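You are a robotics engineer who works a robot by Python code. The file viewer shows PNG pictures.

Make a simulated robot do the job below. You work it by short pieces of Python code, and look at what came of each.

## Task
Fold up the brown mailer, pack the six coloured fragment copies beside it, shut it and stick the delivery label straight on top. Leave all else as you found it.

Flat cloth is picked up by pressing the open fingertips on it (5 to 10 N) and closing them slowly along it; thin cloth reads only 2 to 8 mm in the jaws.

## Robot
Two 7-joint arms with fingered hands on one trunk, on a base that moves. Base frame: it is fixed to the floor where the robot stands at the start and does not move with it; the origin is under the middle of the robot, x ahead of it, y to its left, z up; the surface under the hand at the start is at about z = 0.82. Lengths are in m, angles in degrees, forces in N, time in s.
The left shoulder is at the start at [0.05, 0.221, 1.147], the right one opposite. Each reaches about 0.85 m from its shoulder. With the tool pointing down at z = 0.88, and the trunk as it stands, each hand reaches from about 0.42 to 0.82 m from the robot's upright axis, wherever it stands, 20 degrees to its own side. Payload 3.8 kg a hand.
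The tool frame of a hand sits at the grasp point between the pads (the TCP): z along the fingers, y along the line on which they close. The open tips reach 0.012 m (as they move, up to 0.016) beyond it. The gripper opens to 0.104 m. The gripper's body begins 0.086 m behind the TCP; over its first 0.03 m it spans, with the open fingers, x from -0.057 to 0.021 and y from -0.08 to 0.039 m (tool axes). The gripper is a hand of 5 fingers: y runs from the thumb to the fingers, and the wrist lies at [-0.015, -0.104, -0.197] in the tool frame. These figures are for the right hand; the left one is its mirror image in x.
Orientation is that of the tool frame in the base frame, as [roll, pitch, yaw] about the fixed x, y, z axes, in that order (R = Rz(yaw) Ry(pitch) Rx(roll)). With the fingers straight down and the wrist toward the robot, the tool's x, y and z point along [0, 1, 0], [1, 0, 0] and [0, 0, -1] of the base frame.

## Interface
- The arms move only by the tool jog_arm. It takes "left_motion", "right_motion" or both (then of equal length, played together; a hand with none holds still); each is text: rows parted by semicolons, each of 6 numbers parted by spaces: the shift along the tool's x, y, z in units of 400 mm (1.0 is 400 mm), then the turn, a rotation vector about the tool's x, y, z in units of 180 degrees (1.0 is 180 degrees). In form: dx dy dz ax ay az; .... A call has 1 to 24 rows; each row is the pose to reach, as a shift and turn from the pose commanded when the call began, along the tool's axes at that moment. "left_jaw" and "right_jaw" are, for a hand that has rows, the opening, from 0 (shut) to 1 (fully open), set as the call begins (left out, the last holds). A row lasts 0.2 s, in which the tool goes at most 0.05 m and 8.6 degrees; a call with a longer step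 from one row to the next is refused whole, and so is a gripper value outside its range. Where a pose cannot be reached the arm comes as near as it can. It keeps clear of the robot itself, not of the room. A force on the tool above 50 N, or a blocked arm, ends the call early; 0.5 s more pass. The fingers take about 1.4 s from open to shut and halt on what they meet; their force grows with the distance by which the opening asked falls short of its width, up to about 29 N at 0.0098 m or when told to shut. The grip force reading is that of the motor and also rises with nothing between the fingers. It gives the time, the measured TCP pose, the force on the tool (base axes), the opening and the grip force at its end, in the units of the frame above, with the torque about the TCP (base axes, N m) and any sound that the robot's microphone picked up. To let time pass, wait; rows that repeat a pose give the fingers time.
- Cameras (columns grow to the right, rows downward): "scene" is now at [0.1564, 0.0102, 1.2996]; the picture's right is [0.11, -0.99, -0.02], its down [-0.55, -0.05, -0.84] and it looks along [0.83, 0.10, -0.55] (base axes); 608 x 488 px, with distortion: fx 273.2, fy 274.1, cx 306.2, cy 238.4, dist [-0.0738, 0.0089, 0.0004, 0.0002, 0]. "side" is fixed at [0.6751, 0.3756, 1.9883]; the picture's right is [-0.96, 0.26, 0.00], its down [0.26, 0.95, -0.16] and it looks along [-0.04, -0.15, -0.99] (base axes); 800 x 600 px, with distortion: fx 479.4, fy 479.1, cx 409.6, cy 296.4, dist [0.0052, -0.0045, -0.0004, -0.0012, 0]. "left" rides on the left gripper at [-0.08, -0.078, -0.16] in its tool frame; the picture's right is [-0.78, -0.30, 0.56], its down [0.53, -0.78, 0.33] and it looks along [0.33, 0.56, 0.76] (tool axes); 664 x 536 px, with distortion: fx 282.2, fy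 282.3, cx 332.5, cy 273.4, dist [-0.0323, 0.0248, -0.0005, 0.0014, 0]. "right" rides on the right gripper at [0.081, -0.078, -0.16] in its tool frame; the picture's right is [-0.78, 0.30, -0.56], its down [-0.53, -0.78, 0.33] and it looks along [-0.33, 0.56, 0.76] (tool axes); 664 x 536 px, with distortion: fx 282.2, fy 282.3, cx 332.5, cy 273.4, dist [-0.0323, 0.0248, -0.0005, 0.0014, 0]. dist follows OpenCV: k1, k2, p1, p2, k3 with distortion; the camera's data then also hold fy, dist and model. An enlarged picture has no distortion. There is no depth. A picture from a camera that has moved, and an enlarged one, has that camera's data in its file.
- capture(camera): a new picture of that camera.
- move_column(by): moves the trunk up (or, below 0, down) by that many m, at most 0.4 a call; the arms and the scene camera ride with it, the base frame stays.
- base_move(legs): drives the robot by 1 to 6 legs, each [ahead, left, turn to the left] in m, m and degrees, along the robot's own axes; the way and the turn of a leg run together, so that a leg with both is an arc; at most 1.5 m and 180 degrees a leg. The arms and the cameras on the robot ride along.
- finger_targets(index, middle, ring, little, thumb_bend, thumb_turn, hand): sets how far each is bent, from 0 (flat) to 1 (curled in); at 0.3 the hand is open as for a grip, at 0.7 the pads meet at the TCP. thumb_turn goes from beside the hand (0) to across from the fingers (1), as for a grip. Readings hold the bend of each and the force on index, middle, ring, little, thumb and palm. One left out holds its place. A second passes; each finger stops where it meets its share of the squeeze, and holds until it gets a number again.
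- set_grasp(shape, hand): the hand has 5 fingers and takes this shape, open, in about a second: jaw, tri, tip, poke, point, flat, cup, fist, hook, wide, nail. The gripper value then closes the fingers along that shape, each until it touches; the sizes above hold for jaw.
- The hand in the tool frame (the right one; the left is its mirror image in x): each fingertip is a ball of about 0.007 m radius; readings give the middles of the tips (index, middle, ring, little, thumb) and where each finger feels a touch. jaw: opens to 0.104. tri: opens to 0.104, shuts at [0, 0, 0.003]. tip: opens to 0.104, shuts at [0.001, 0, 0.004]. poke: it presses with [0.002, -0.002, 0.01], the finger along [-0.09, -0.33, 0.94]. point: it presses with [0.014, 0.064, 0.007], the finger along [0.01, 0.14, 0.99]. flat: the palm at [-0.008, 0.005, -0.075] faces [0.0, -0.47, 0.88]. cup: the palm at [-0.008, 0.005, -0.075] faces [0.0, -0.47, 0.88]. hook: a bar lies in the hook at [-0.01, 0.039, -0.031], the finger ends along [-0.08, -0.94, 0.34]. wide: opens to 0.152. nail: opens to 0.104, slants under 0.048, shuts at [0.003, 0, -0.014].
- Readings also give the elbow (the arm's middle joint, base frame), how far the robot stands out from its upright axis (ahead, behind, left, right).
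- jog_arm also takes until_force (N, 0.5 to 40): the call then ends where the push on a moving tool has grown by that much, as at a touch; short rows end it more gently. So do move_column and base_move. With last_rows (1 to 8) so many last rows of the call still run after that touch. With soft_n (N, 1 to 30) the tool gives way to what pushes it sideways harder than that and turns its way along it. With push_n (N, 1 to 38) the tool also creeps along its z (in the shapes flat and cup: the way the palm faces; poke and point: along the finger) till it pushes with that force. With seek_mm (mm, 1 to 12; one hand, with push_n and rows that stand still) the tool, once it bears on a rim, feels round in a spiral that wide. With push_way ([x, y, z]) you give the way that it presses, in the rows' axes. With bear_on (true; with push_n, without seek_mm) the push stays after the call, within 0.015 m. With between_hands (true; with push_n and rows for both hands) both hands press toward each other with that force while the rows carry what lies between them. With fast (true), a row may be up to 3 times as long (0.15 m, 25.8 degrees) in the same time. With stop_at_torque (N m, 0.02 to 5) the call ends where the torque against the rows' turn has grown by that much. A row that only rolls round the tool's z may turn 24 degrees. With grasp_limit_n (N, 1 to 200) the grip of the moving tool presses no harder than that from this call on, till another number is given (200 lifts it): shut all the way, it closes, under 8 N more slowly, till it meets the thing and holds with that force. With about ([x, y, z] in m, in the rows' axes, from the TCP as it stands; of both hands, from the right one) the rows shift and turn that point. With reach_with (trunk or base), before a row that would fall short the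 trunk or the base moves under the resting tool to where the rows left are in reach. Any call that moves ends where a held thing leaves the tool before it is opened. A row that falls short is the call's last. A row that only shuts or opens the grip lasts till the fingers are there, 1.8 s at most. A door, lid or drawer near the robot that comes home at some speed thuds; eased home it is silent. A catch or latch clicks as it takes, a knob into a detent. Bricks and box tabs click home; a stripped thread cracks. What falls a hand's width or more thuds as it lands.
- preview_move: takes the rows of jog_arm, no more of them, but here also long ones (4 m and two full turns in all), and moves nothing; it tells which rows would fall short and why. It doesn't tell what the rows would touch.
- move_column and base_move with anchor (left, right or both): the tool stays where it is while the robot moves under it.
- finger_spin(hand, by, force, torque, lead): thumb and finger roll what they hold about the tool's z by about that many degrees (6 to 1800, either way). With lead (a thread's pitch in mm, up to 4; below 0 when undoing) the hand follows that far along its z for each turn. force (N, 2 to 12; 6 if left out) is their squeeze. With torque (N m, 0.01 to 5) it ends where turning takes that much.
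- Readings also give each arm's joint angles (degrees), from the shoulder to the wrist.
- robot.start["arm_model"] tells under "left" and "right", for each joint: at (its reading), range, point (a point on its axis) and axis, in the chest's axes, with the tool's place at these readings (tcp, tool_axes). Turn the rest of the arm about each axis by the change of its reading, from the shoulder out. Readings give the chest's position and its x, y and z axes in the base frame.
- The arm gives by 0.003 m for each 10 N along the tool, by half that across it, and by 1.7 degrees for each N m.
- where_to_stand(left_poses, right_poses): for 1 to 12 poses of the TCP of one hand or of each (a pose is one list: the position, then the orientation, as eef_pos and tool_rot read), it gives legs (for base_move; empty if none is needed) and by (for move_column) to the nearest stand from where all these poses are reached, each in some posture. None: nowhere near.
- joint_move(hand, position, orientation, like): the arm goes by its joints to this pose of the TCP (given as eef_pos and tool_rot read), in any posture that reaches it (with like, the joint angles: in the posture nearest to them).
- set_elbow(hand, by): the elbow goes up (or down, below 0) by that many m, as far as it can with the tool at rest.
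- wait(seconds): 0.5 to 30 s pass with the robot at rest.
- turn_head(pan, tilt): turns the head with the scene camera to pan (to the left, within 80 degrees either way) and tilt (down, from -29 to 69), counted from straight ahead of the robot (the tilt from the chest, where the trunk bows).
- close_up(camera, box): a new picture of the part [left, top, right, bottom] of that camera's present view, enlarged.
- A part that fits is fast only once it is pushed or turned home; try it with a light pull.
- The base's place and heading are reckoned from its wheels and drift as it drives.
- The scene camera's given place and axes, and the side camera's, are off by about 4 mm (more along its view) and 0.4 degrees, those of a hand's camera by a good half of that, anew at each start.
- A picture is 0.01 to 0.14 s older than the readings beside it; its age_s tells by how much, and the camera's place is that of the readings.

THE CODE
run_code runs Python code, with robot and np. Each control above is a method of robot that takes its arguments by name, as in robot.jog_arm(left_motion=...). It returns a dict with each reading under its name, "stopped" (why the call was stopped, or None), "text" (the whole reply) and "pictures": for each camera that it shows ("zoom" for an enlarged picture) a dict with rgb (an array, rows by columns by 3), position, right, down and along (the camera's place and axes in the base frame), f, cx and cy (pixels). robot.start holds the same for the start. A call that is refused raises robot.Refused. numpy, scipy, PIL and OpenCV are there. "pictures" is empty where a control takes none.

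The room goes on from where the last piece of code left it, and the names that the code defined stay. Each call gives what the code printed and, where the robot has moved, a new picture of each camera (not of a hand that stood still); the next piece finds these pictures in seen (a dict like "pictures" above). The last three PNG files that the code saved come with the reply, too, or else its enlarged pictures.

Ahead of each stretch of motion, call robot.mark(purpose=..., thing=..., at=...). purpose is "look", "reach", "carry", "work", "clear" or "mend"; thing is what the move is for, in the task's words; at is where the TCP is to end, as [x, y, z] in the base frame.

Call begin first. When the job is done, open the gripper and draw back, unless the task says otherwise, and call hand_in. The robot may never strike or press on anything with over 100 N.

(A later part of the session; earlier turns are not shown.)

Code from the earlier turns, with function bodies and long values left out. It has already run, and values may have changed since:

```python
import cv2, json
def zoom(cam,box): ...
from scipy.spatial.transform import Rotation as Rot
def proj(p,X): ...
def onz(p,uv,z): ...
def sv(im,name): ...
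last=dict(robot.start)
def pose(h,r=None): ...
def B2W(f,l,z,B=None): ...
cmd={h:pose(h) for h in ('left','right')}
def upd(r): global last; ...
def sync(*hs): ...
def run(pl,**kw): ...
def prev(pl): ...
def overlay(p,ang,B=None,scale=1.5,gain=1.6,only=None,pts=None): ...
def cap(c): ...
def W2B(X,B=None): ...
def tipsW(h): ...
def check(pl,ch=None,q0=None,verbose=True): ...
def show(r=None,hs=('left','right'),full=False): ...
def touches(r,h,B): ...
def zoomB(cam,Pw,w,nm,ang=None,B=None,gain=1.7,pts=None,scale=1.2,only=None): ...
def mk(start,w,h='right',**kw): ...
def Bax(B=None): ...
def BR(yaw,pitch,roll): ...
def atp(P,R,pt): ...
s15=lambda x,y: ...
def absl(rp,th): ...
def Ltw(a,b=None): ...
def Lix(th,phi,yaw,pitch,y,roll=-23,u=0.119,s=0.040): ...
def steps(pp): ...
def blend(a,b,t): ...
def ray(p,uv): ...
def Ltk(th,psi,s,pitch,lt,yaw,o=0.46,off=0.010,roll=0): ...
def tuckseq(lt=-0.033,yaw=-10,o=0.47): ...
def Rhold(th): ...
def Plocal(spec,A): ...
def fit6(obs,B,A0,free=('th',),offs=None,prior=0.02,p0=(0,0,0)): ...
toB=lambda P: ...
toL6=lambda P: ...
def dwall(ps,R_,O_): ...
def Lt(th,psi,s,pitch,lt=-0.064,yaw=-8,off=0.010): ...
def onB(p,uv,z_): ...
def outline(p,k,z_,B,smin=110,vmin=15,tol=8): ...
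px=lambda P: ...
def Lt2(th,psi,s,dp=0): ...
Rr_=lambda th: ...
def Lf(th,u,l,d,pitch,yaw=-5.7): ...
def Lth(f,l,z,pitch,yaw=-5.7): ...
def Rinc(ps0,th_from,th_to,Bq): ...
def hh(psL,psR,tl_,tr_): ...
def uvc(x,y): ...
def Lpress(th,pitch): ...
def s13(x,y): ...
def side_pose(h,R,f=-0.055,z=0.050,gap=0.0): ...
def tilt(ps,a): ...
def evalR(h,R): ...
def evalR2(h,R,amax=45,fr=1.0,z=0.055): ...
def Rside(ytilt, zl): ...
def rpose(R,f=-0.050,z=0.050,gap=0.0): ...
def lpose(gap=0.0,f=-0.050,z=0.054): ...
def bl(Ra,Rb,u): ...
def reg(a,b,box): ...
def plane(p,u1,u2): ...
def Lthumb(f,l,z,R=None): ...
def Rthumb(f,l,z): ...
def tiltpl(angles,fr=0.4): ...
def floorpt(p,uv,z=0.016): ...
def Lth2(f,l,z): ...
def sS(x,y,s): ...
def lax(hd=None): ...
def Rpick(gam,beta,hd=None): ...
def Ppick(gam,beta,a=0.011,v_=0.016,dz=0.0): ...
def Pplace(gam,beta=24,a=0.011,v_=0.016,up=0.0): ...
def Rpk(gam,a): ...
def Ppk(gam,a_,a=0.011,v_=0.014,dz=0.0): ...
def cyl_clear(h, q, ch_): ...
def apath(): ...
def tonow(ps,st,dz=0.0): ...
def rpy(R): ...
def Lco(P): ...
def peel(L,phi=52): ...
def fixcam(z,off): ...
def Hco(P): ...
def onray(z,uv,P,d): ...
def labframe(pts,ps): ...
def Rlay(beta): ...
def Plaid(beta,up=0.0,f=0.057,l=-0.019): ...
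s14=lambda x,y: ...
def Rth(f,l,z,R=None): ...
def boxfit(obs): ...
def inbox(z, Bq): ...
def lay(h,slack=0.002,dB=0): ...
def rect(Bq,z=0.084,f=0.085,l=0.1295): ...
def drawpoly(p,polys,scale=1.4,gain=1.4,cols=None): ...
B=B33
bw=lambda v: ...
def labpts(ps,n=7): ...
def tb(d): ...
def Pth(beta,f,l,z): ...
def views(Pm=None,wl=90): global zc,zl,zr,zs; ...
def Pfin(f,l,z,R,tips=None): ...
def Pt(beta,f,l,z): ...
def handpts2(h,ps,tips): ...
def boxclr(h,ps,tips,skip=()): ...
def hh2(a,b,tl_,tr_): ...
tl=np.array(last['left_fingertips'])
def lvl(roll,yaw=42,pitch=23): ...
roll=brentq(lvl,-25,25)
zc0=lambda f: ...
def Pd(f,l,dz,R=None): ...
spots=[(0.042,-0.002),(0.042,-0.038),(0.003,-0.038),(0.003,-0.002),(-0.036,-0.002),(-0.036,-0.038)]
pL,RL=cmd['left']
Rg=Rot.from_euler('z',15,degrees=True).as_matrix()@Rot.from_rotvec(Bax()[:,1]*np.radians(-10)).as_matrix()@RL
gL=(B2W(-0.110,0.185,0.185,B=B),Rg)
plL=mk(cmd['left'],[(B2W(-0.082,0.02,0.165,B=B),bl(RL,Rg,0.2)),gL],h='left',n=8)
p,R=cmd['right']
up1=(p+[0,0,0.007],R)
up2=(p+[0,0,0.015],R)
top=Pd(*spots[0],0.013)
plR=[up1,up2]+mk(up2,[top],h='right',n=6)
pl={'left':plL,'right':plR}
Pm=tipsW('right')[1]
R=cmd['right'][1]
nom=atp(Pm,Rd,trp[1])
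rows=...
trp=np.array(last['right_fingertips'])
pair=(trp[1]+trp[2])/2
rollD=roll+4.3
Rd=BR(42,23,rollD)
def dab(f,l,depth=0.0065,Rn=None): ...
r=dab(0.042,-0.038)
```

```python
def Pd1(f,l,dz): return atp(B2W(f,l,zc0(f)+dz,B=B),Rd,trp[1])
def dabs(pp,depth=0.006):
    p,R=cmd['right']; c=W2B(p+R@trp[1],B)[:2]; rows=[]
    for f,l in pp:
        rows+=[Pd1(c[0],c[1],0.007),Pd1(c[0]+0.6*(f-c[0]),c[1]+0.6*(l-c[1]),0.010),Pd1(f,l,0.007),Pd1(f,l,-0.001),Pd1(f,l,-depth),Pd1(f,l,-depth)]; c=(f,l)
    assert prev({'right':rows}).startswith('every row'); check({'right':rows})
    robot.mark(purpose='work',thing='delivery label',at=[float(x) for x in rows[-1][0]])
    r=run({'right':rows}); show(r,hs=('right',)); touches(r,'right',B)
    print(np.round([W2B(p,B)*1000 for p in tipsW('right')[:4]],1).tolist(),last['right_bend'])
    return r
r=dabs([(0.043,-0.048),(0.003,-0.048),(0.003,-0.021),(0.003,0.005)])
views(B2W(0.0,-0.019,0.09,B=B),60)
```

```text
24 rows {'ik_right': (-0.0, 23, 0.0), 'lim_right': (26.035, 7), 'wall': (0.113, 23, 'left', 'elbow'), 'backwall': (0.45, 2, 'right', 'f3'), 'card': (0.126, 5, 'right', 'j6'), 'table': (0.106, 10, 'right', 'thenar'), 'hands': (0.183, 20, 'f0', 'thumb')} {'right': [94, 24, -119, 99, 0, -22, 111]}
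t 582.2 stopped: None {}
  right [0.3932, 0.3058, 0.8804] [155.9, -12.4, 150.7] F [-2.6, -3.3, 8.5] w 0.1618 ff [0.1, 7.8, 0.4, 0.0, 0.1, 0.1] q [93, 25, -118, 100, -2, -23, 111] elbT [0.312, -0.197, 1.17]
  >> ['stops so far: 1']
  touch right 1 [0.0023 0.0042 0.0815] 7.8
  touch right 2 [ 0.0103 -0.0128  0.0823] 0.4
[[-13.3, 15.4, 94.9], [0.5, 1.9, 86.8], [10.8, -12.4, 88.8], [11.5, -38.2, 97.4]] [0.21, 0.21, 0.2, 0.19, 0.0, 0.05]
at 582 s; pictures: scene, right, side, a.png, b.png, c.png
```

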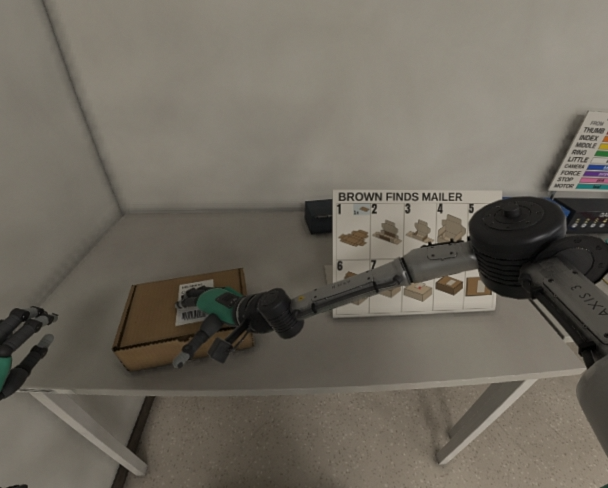

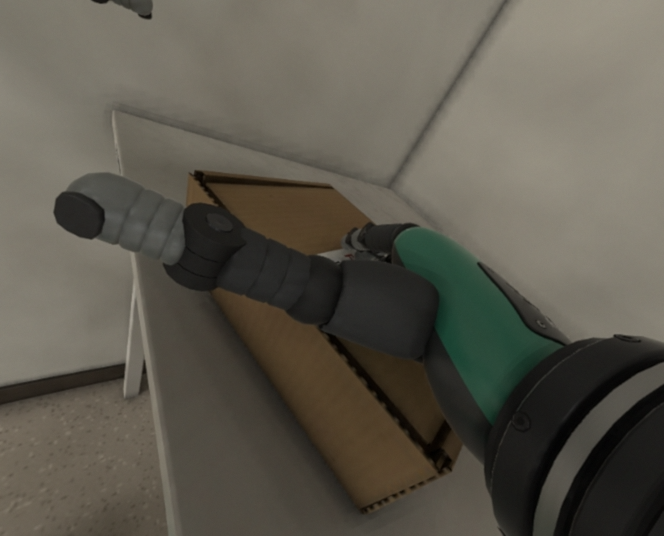

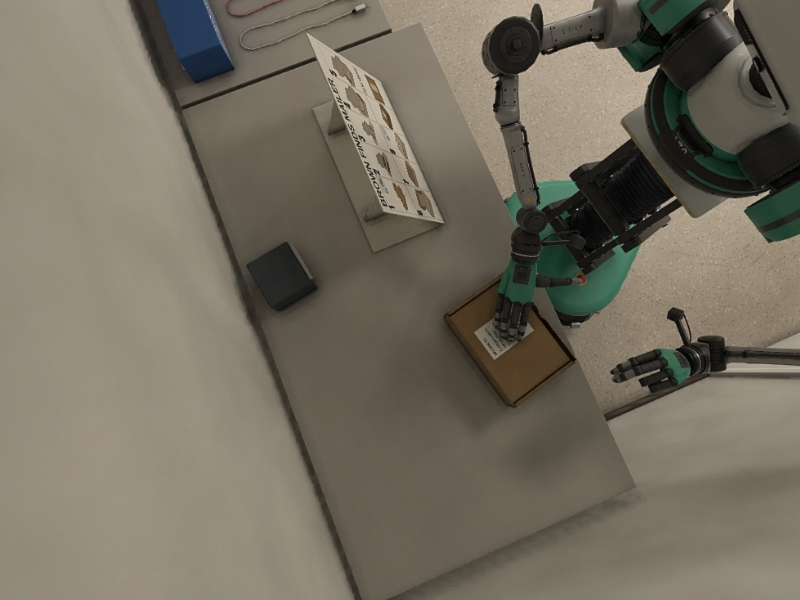

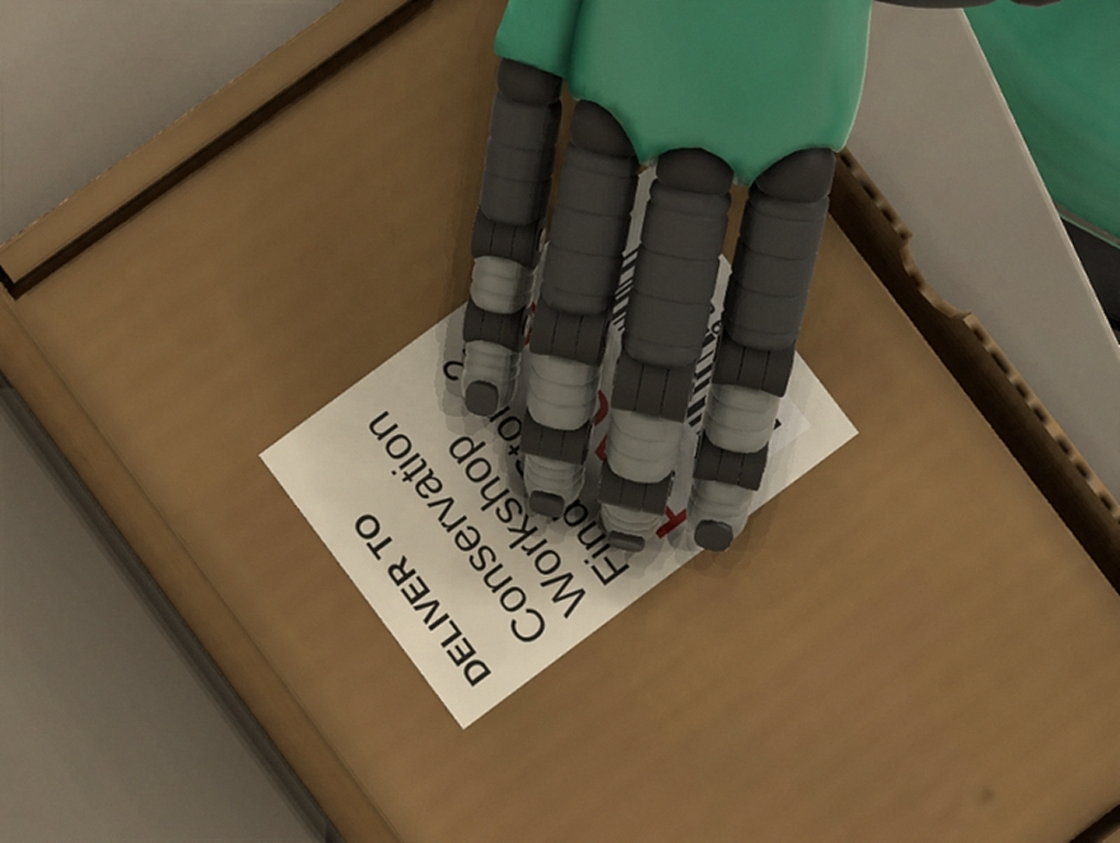

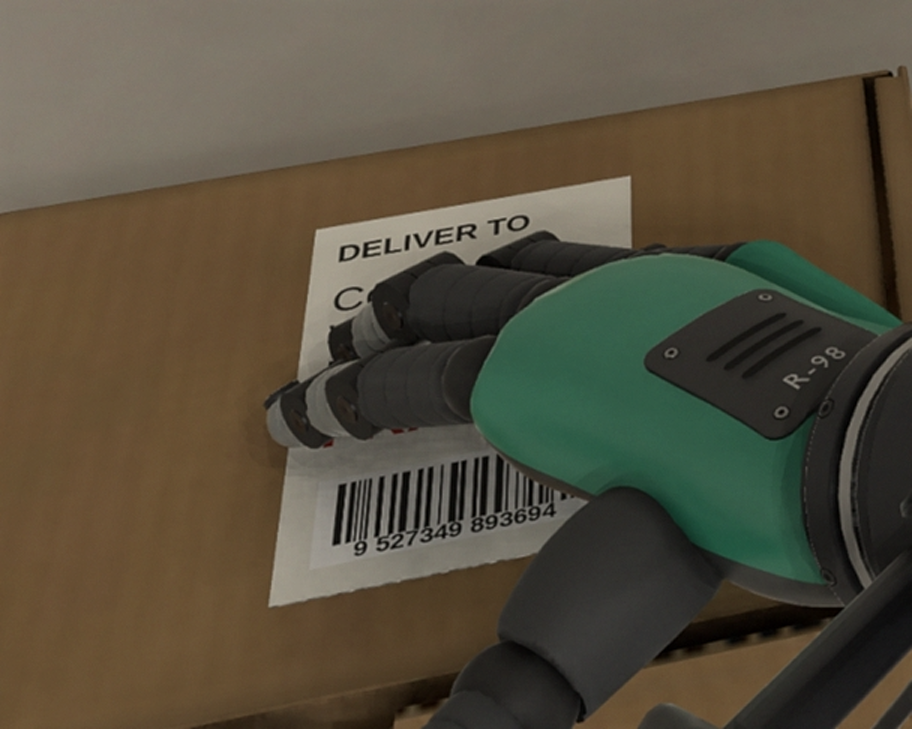

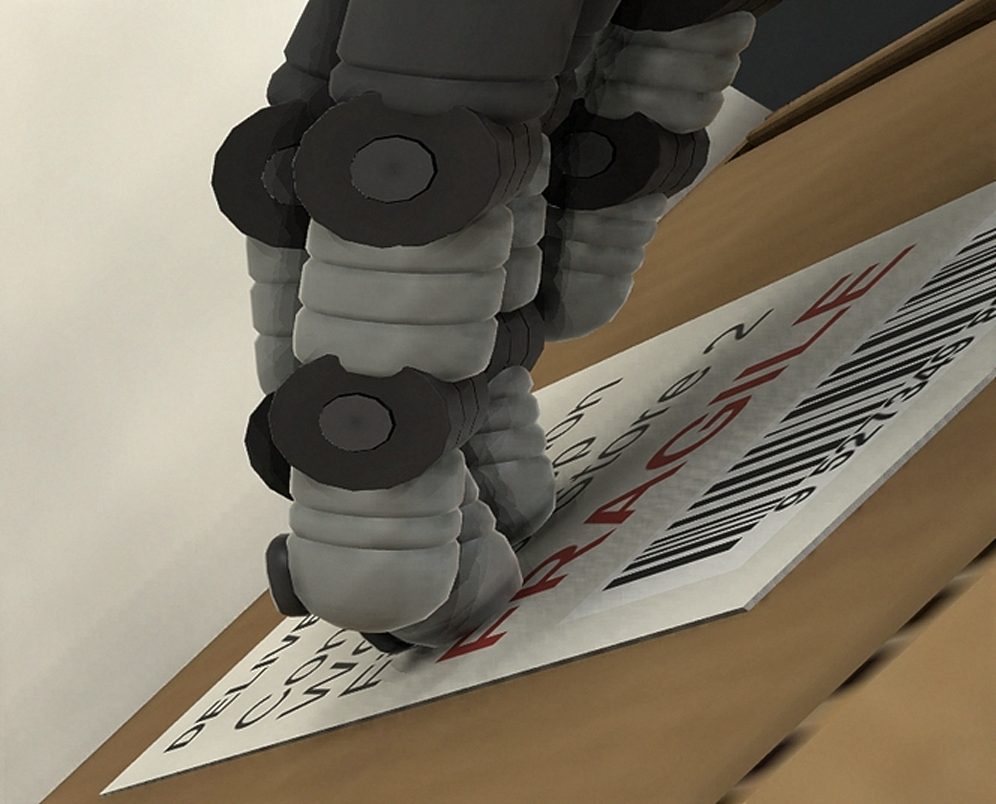

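```python
r=dabs([(-0.036,0.007),(-0.036,-0.019),(-0.036,-0.045)],depth=0.0068)
views(B2W(0.0,-0.019,0.09,B=B),60)
```

```text
18 rows {'ik_right': (-0.0, 17, 0.0), 'lim_right': (25.645, 14), 'wall': (0.112, 0, 'left', 'elbow'), 'backwall': (0.5, 0, 'right', 'f3'), 'card': (0.178, 17, 'right', 'palm2'), 'table': (0.105, 17, 'right', 'thenar'), 'hands': (0.166, 5, 'cam', 'thumb')} {'right': [93, 36, -121, 111, -6, -24, 110]}
t 586.3 stopped: None {}
  right [0.3721, 0.247, 0.8786] [155.8, -12.4, 150.7] F [-1.8, -2.1, 7.5] w 0.1618 ff [0.0, 6.8, 0.4, 0.1, 0.0, 0.0] q [92, 37, -119, 112, -8, -25, 110] elbT [0.295, -0.256, 1.165]
  >> ['stops so far: 1']
  touch right 1 [-0.0369 -0.0448  0.0813] 6.8
  touch right 2 [-0.0281 -0.061   0.0799] 0.4
[[-52.0, -33.7, 93.2], [-38.8, -43.9, 85.6], [-28.0, -61.6, 87.0], [-27.2, -87.3, 95.7]] [0.21, 0.21, 0.2, 0.19, 0.0, 0.05]
at 586 s; pictures: scene, right, side, a.png, b.png, c.png
```

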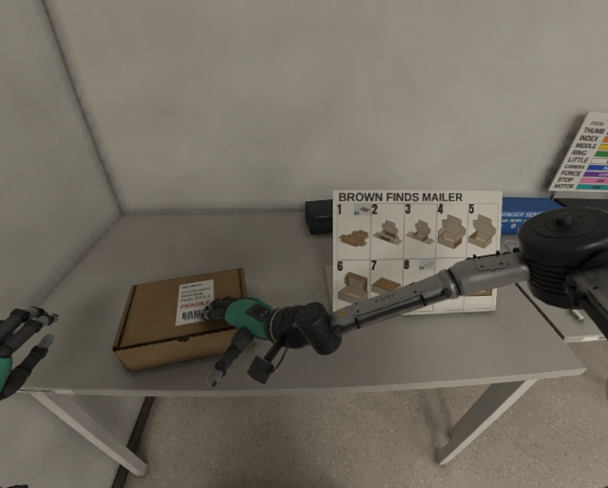

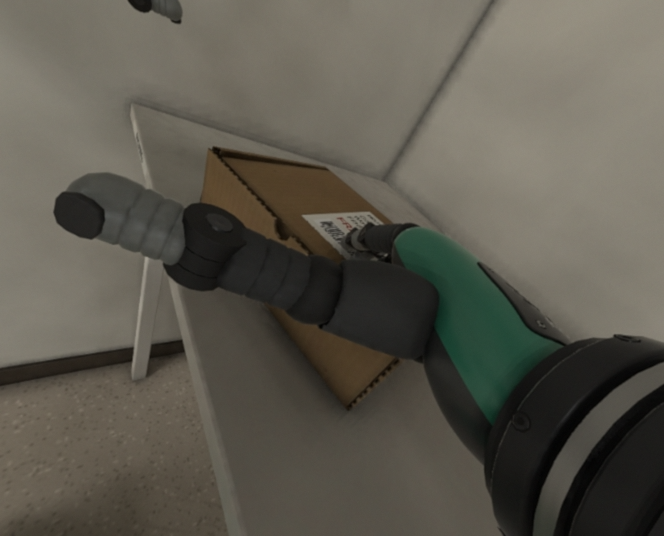

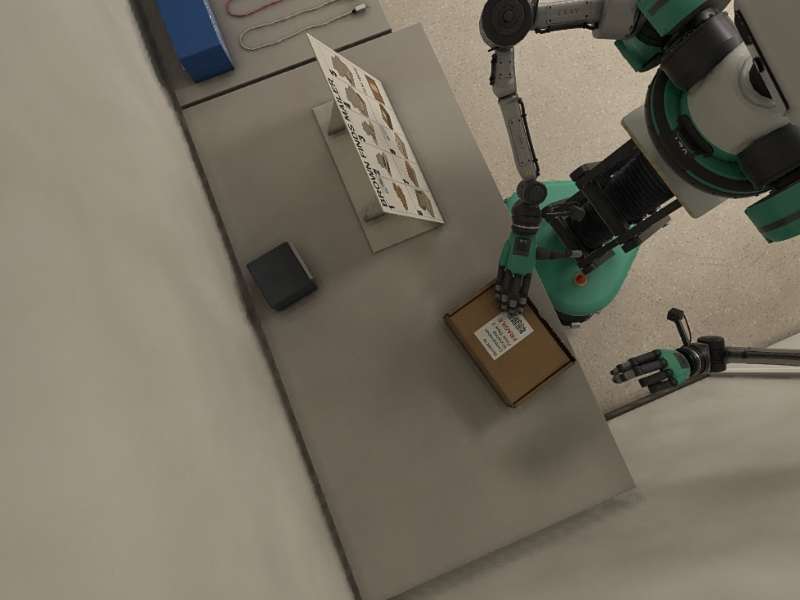

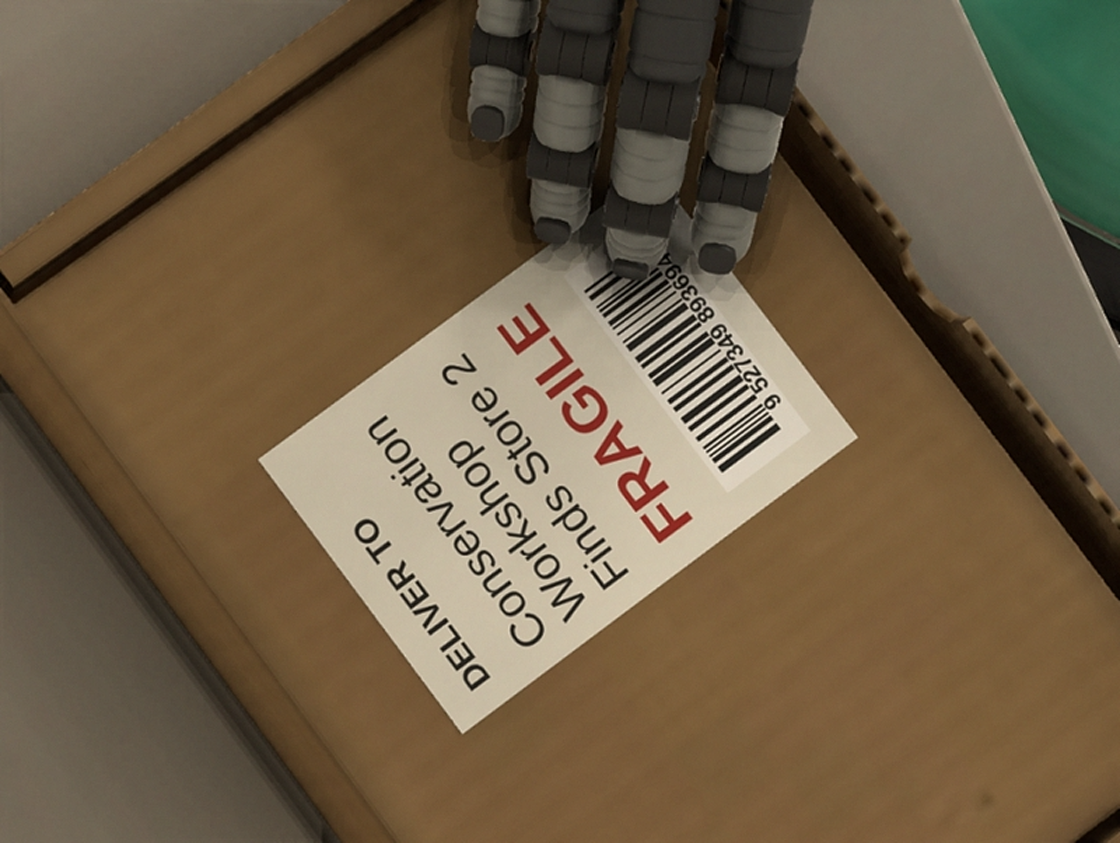

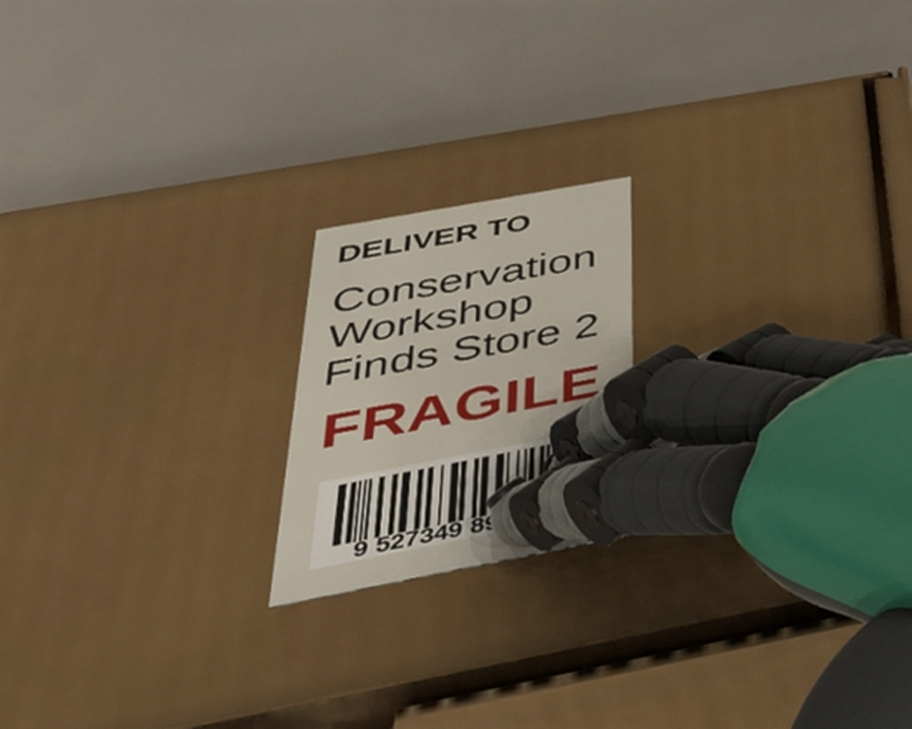

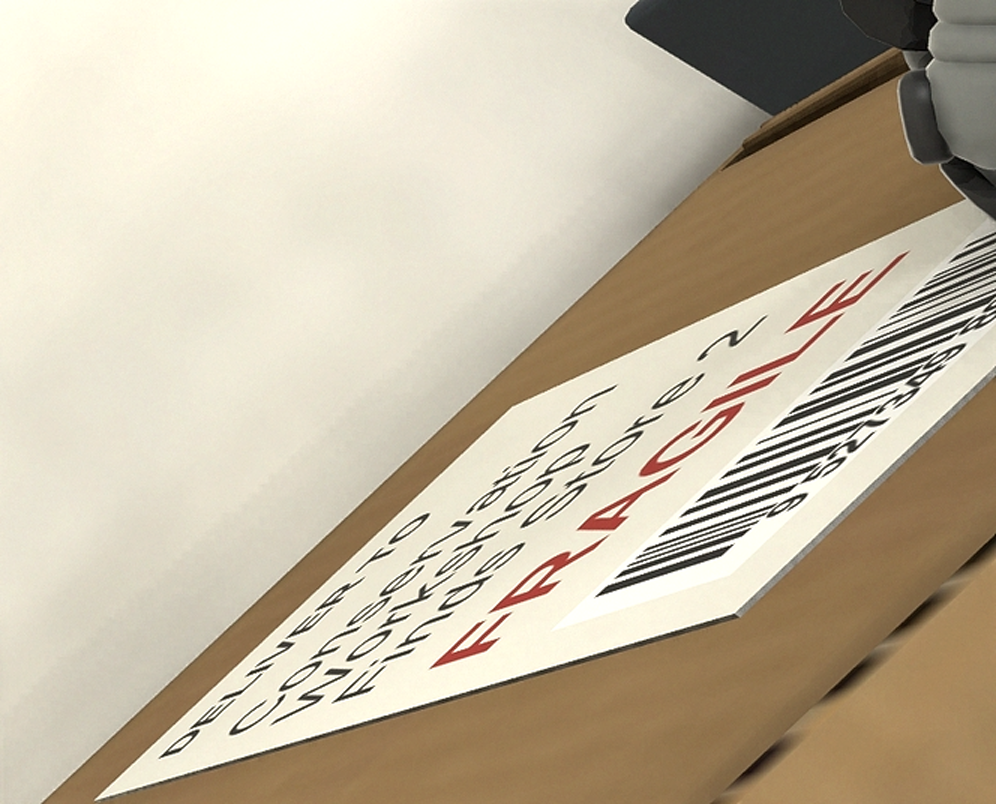

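```python
p,R=cmd['right']
Rend=BR(42,36,6)
gR=atp(B2W(-0.085,-0.135,0.215,B=B),Rend,trp[1])
lift=[(p+[0,0,0.012],R),(p+[0,0,0.030],bl(R,Rend,0.08)),(p+Bax()@np.array([-0.004,-0.006,0.052]),bl(R,Rend,0.22))]
restR=mk(lift[-1],[gR],h='right',n=6)
sync('left'); pL,RL=cmd['left']; gL2=(pL+Bax()@np.array([-0.004,0.012,0.012]),RL); restL=mk(cmd['left'],[gL2],h='left',n=6)
check({'right':lift+restR,'left':[cmd['left']]*3+restL}); print(steps([cmd['right']]+lift+restR))
tj=np.array([[0.006,0.059,0.003],[-0.011,0.059,0.004],[-0.028,0.06,0],[-0.043,0.057,-0.019],[0,-0.06,0.002]])
print([min(boxclr('right',ps,tj).values()) for ps in restR],np.round(gR[0],3))
assert prev({'right':lift+restR}).startswith('every row')
robot.mark(purpose='clear',thing='brown mailer',at=[float(x) for x in gR[0]])
r=run({'right':lift}); assert not r['stopped']
r=run({'right':restR,'left':restL},right_jaw=1.0,left_jaw=1.0); show(r)
print(last['right_bend'],last['left_bend'])
zs=zoom('side',[430,262,590,418]); sv(overlay(zs,None,B,scale=1.4,gain=1.4),'a.png')
zc=zoom('scene',[100,250,270,386]); sv(overlay(zc,None,B,scale=1.5,gain=1.4),'b.png')
zl=zoomB('left',B2W(-0.03,0.02,0.07,B=B),130,'c.png',None,B,gain=1.7,scale=1.5)
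```

```text
9 rows {'ik_right': (-0.0, 8, 0.0), 'lim_right': (6.905, 8), 'ik_left': (-0.0, 8, 0.0), 'lim_left': (19.167, 8), 'wall': (0.114, 2, 'left', 'elbow'), 'backwall': (0.528, 0, 'right', 'f3'), 'card': (0.182, 0, 'right', 'palm2'), 'table': (0.117, 0, 'right', 'thenar'), 'hands': (0.209, 2, 'f0', 'f0')} {'right': [104, 65, -122, 137, -15, -26, 105], 'left': [28, 101, -72, 125, 84, 66, -28]}
[(0.012, 0.0), (0.018, 1.2), (0.023, 2.0), (0.011, 1.1), (0.022, 2.3), (0.022, 2.3), (0.022, 2.3), (0.022, 2.3), (0.011, 1.1)]
[43, 57, 69, 84, 101, 110] [0.36  0.152 0.992]
t 589.1 stopped: None {}
  left [0.2706, 0.5021, 1.0179] [107.6, -14.8, 92.3] F [-0.5, -0.6, 0.1] w 0.0981 ff [0.0, 0.1, 0.0, 0.0, 0.1, 0.0] q [27, 101, -72, 125, 84, 66, -29] elbT [-0.094, 0.582, 1.228]
  right [0.3595, 0.1522, 0.9906] [144.2, -5.9, 150.5] F [0.5, -1.6, -0.3] w 0.1026 ff [0.1, 0.0, 0.0, 0.0, 0.0, 0.1] q [104, 65, -122, 137, -16, -26, 105] elbT [0.21, -0.369, 1.202]
  >> ['stops so far: 1']
[0.3, 0.3, 0.3, 0.3, 0.3, 0.97] [0.33, 0.3, 0.95, 0.96, 0.33, 0.98]
at 589 s; pictures: scene, right, left, side, a.png, b.png, c.png
```

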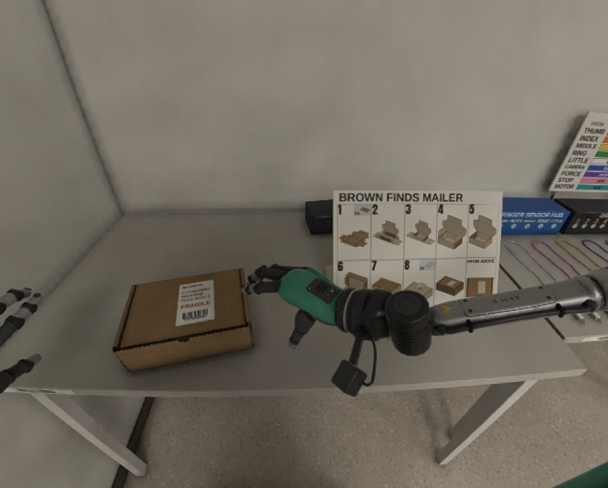

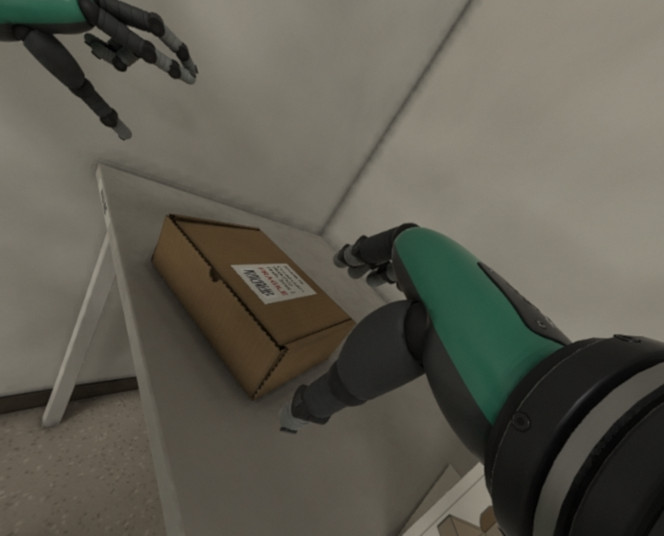

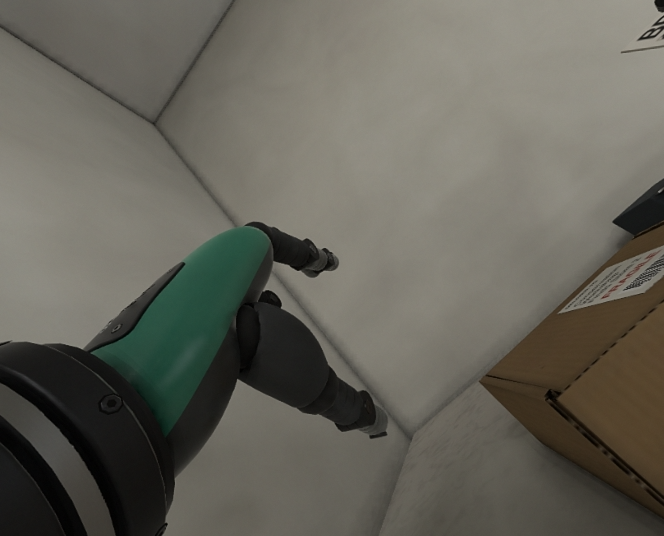

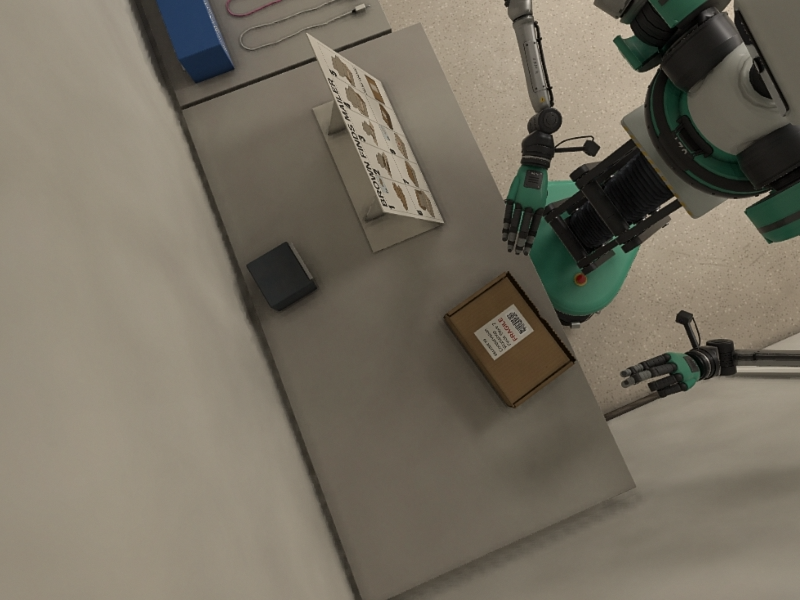

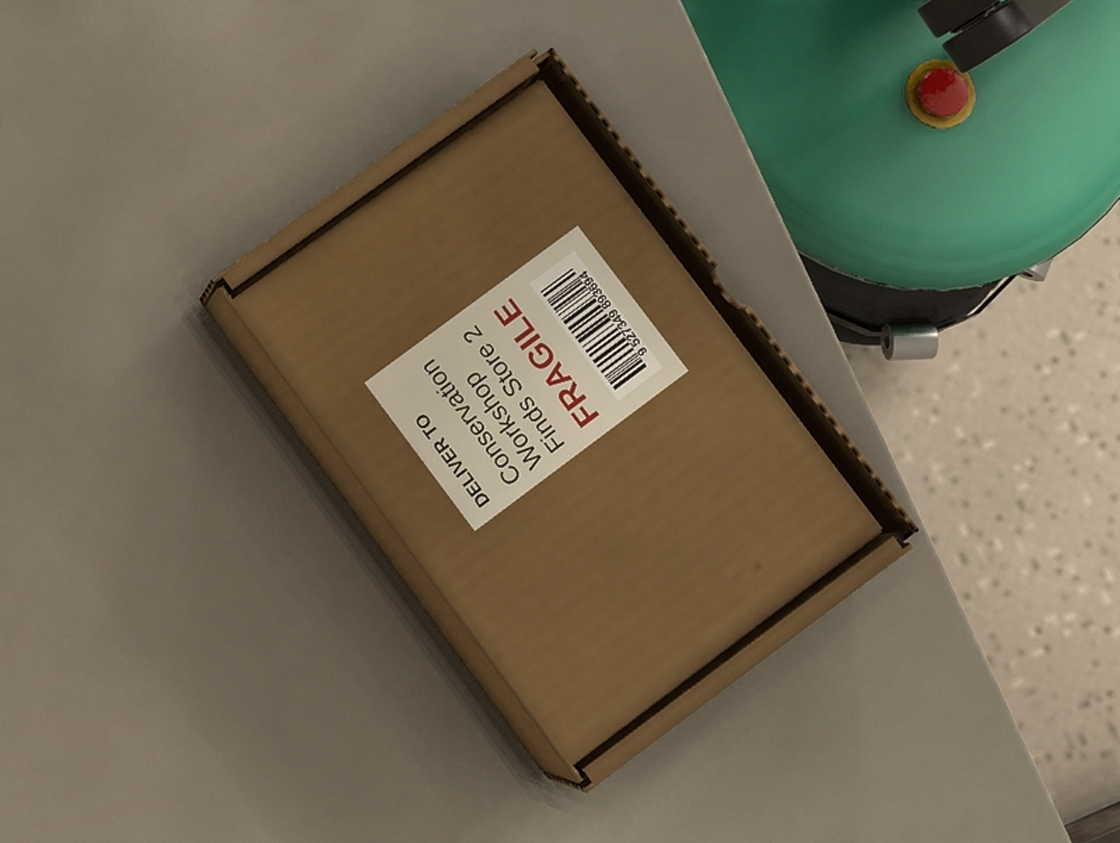

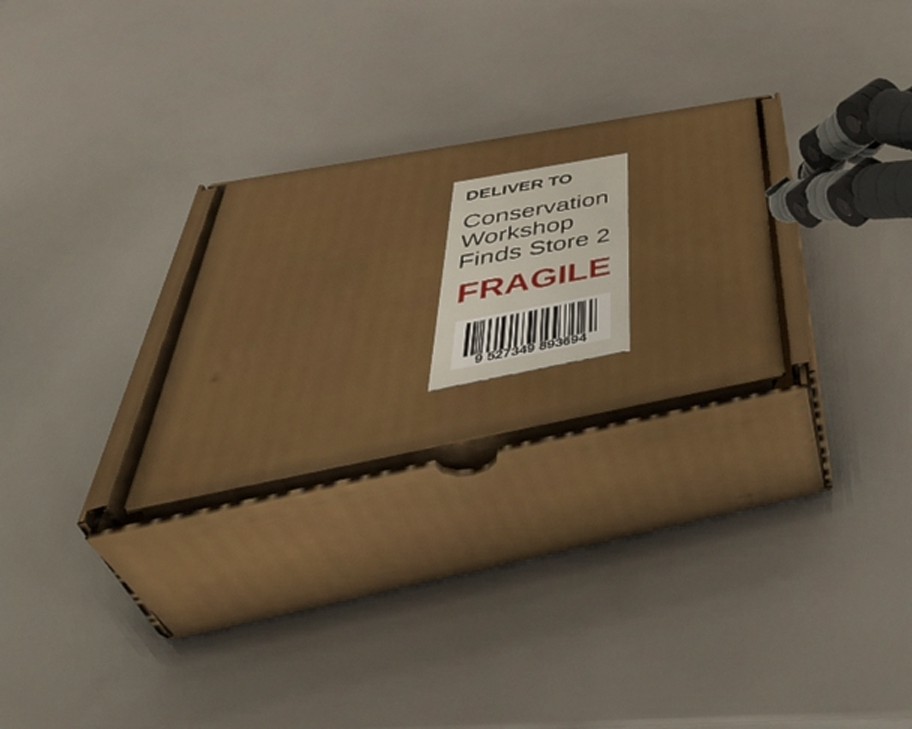

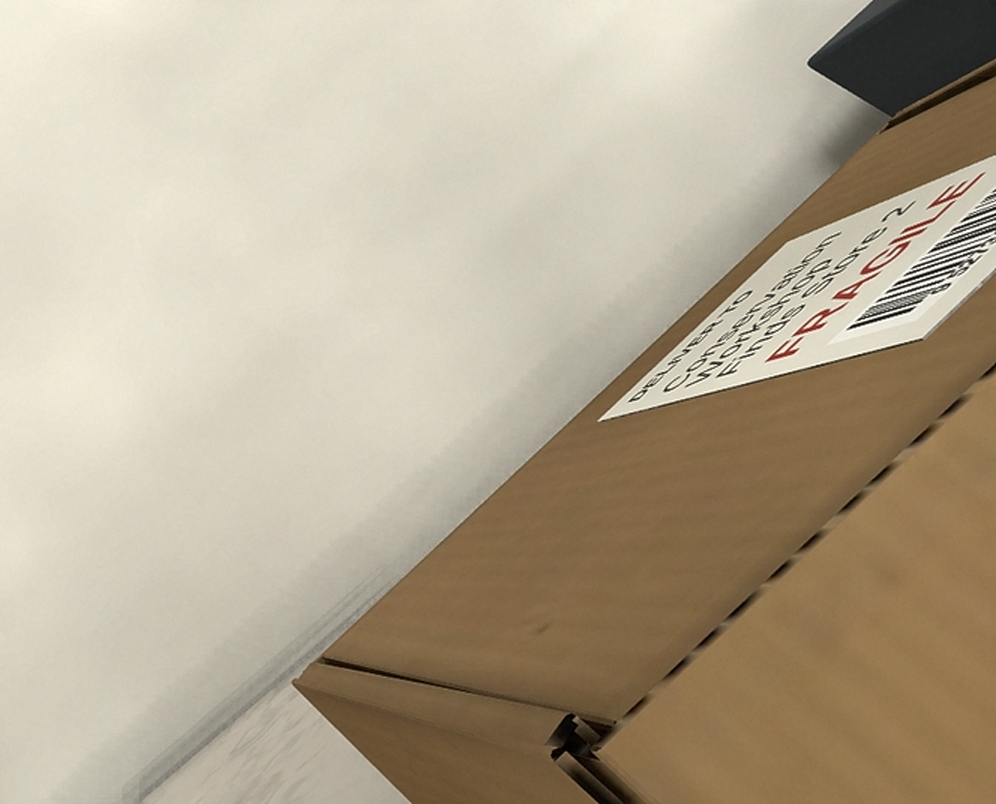

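```python
P=lambda x,y,z=0.902:np.ravel(onz(zs,s14(x,y),z))
c=dict(fR=P(365,382),fL=P(475,530),nR=P(578,226),nL=P(688,371),lidR=P(541,82),lidL=P(882,531),wLb=P(587,790),wLf=P(911,547),wRb=P(220,278),wRf=P(532,51))
an=lambda a,b:np.degrees(np.arctan2(*(c[b]-c[a])[[1,0]]))
print('label long',an('nR','fR'),an('nL','fL'),'box sides',an('wLf','wLb'),an('wRf','wRb'))
print('label short',an('fR','fL'),an('nR','nL'),'lid front',an('lidR','lidL'))
z0=zoom('right',[140,195,370,410])
r=upd(robot.wait(seconds=3)); 
z1=zoom('right',[140,195,370,410]); sv(overlay(z1,None,B,scale=1.5,gain=1.8),'a.png')
d=np.abs(cv2.GaussianBlur(np.asarray(z0['rgb']).astype('float32'),(0,0),1.5)-cv2.GaussianBlur(np.asarray(z1['rgb']).astype('float32'),(0,0),1.5)).mean(2); print('change',d.mean(),np.percentile(d,99.9))
a=np.asarray(robot.start['pictures']['side']['rgb']); b=np.asarray(cap('side')['rgb'])
sv(np.hstack([a,b]),'b.png'); sv(((a.astype(int)+b)//2).astype('uint8'),'c.png')
```

```text
label long 20.451955021405038 20.591622900679887 box sides 20.172911026299662 20.61672269766246
label short 110.46314595497236 110.28658526797939 lid front 110.15236007401397
change 2.0791137 4.972684
at 592 s; pictures: scene, side, a.png, b.png, c.png
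```

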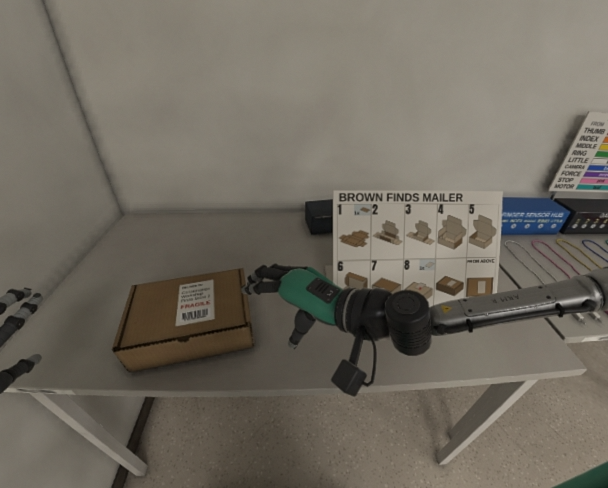

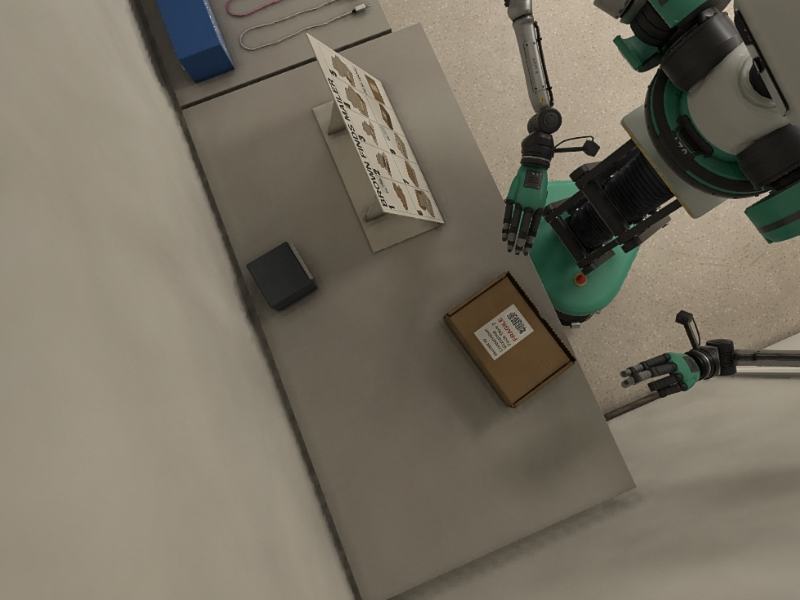

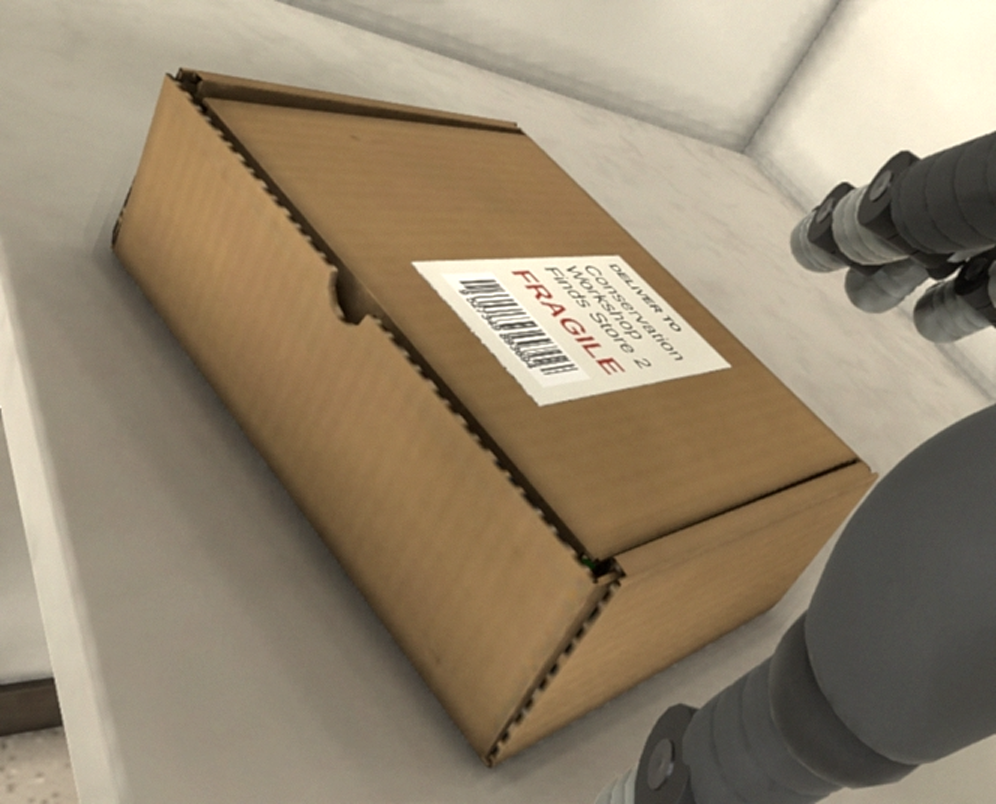

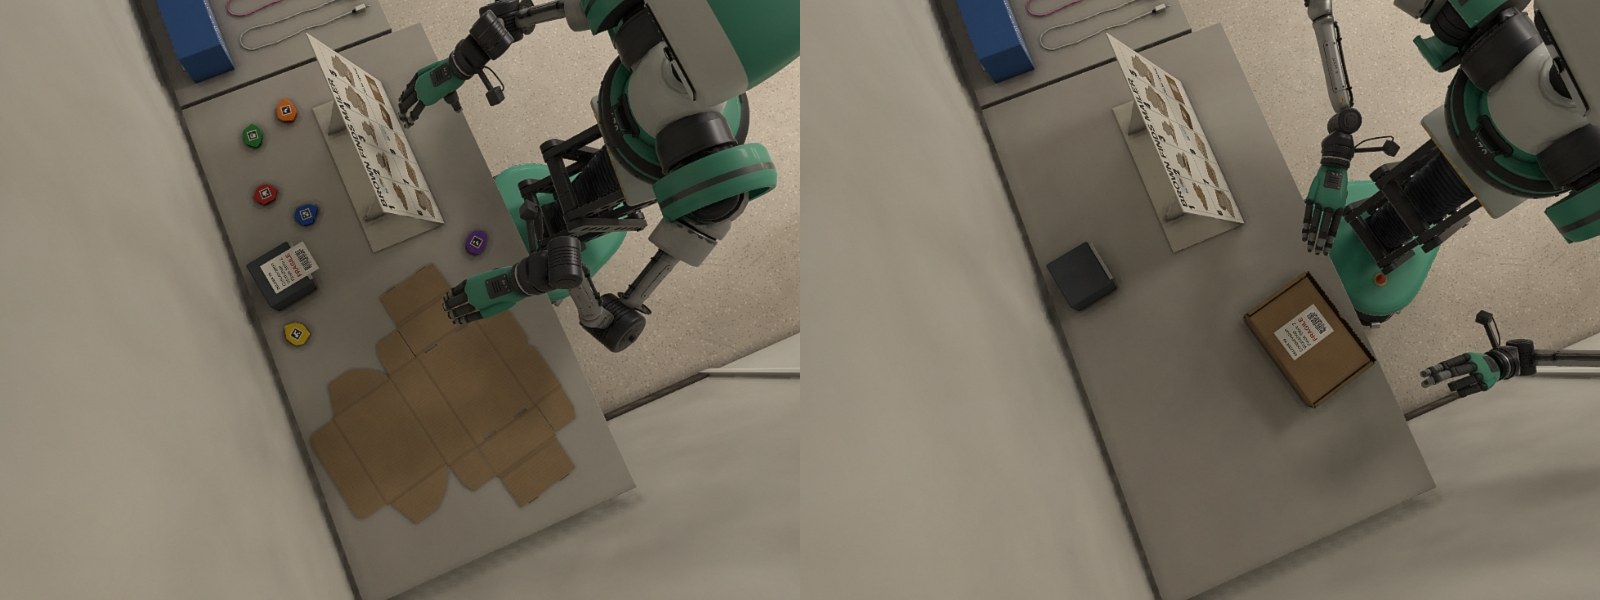

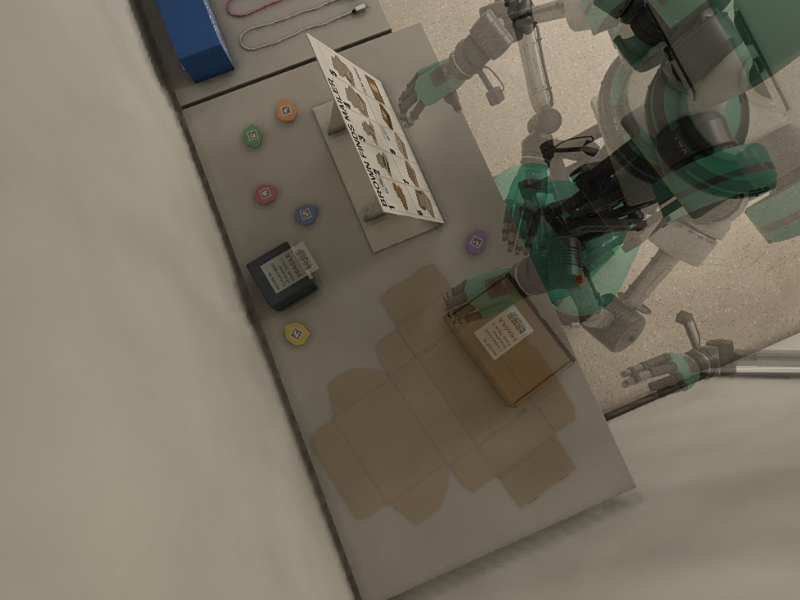

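```python
u=proj(cap('right'),np.array([np.ravel(onz(z1,s15(590,565),0.902))]))[0]; print(u)
z2=zoom('right',[int(u[0]-35),int(u[1]-28),int(u[0]+35),int(u[1]+28)]); sv(overlay(z2,None,B,scale=1.5,gain=2.2),'a.png')
o,v=ray(z1,s15(588,563)); v=v[0]
print([np.round(W2B(o+v*(z+0.82-o[2])/v[2],B)*1000).tolist() for z in (0.082,0.06,0.04,0.02,0.004)])
z3=zoom('side',[480,262,560,342]); sv(overlay(z3,None,B,scale=1.3,gain=2.6),'b.png')
z4=zoom('scene',[205,300,275,356]); sv(overlay(z4,None,B,scale=1.4,gain=2.2),'c.png')
```

```text
[278.77362085 346.72714417]
[[-85.0, -118.0, 82.0], [-58.0, -106.0, 60.0], [-34.0, -96.0, 40.0], [-9.0, -85.0, 20.0], [10.0, -76.0, 4.0]]
at 592 s; pictures: a.png, b.png, c.png
```

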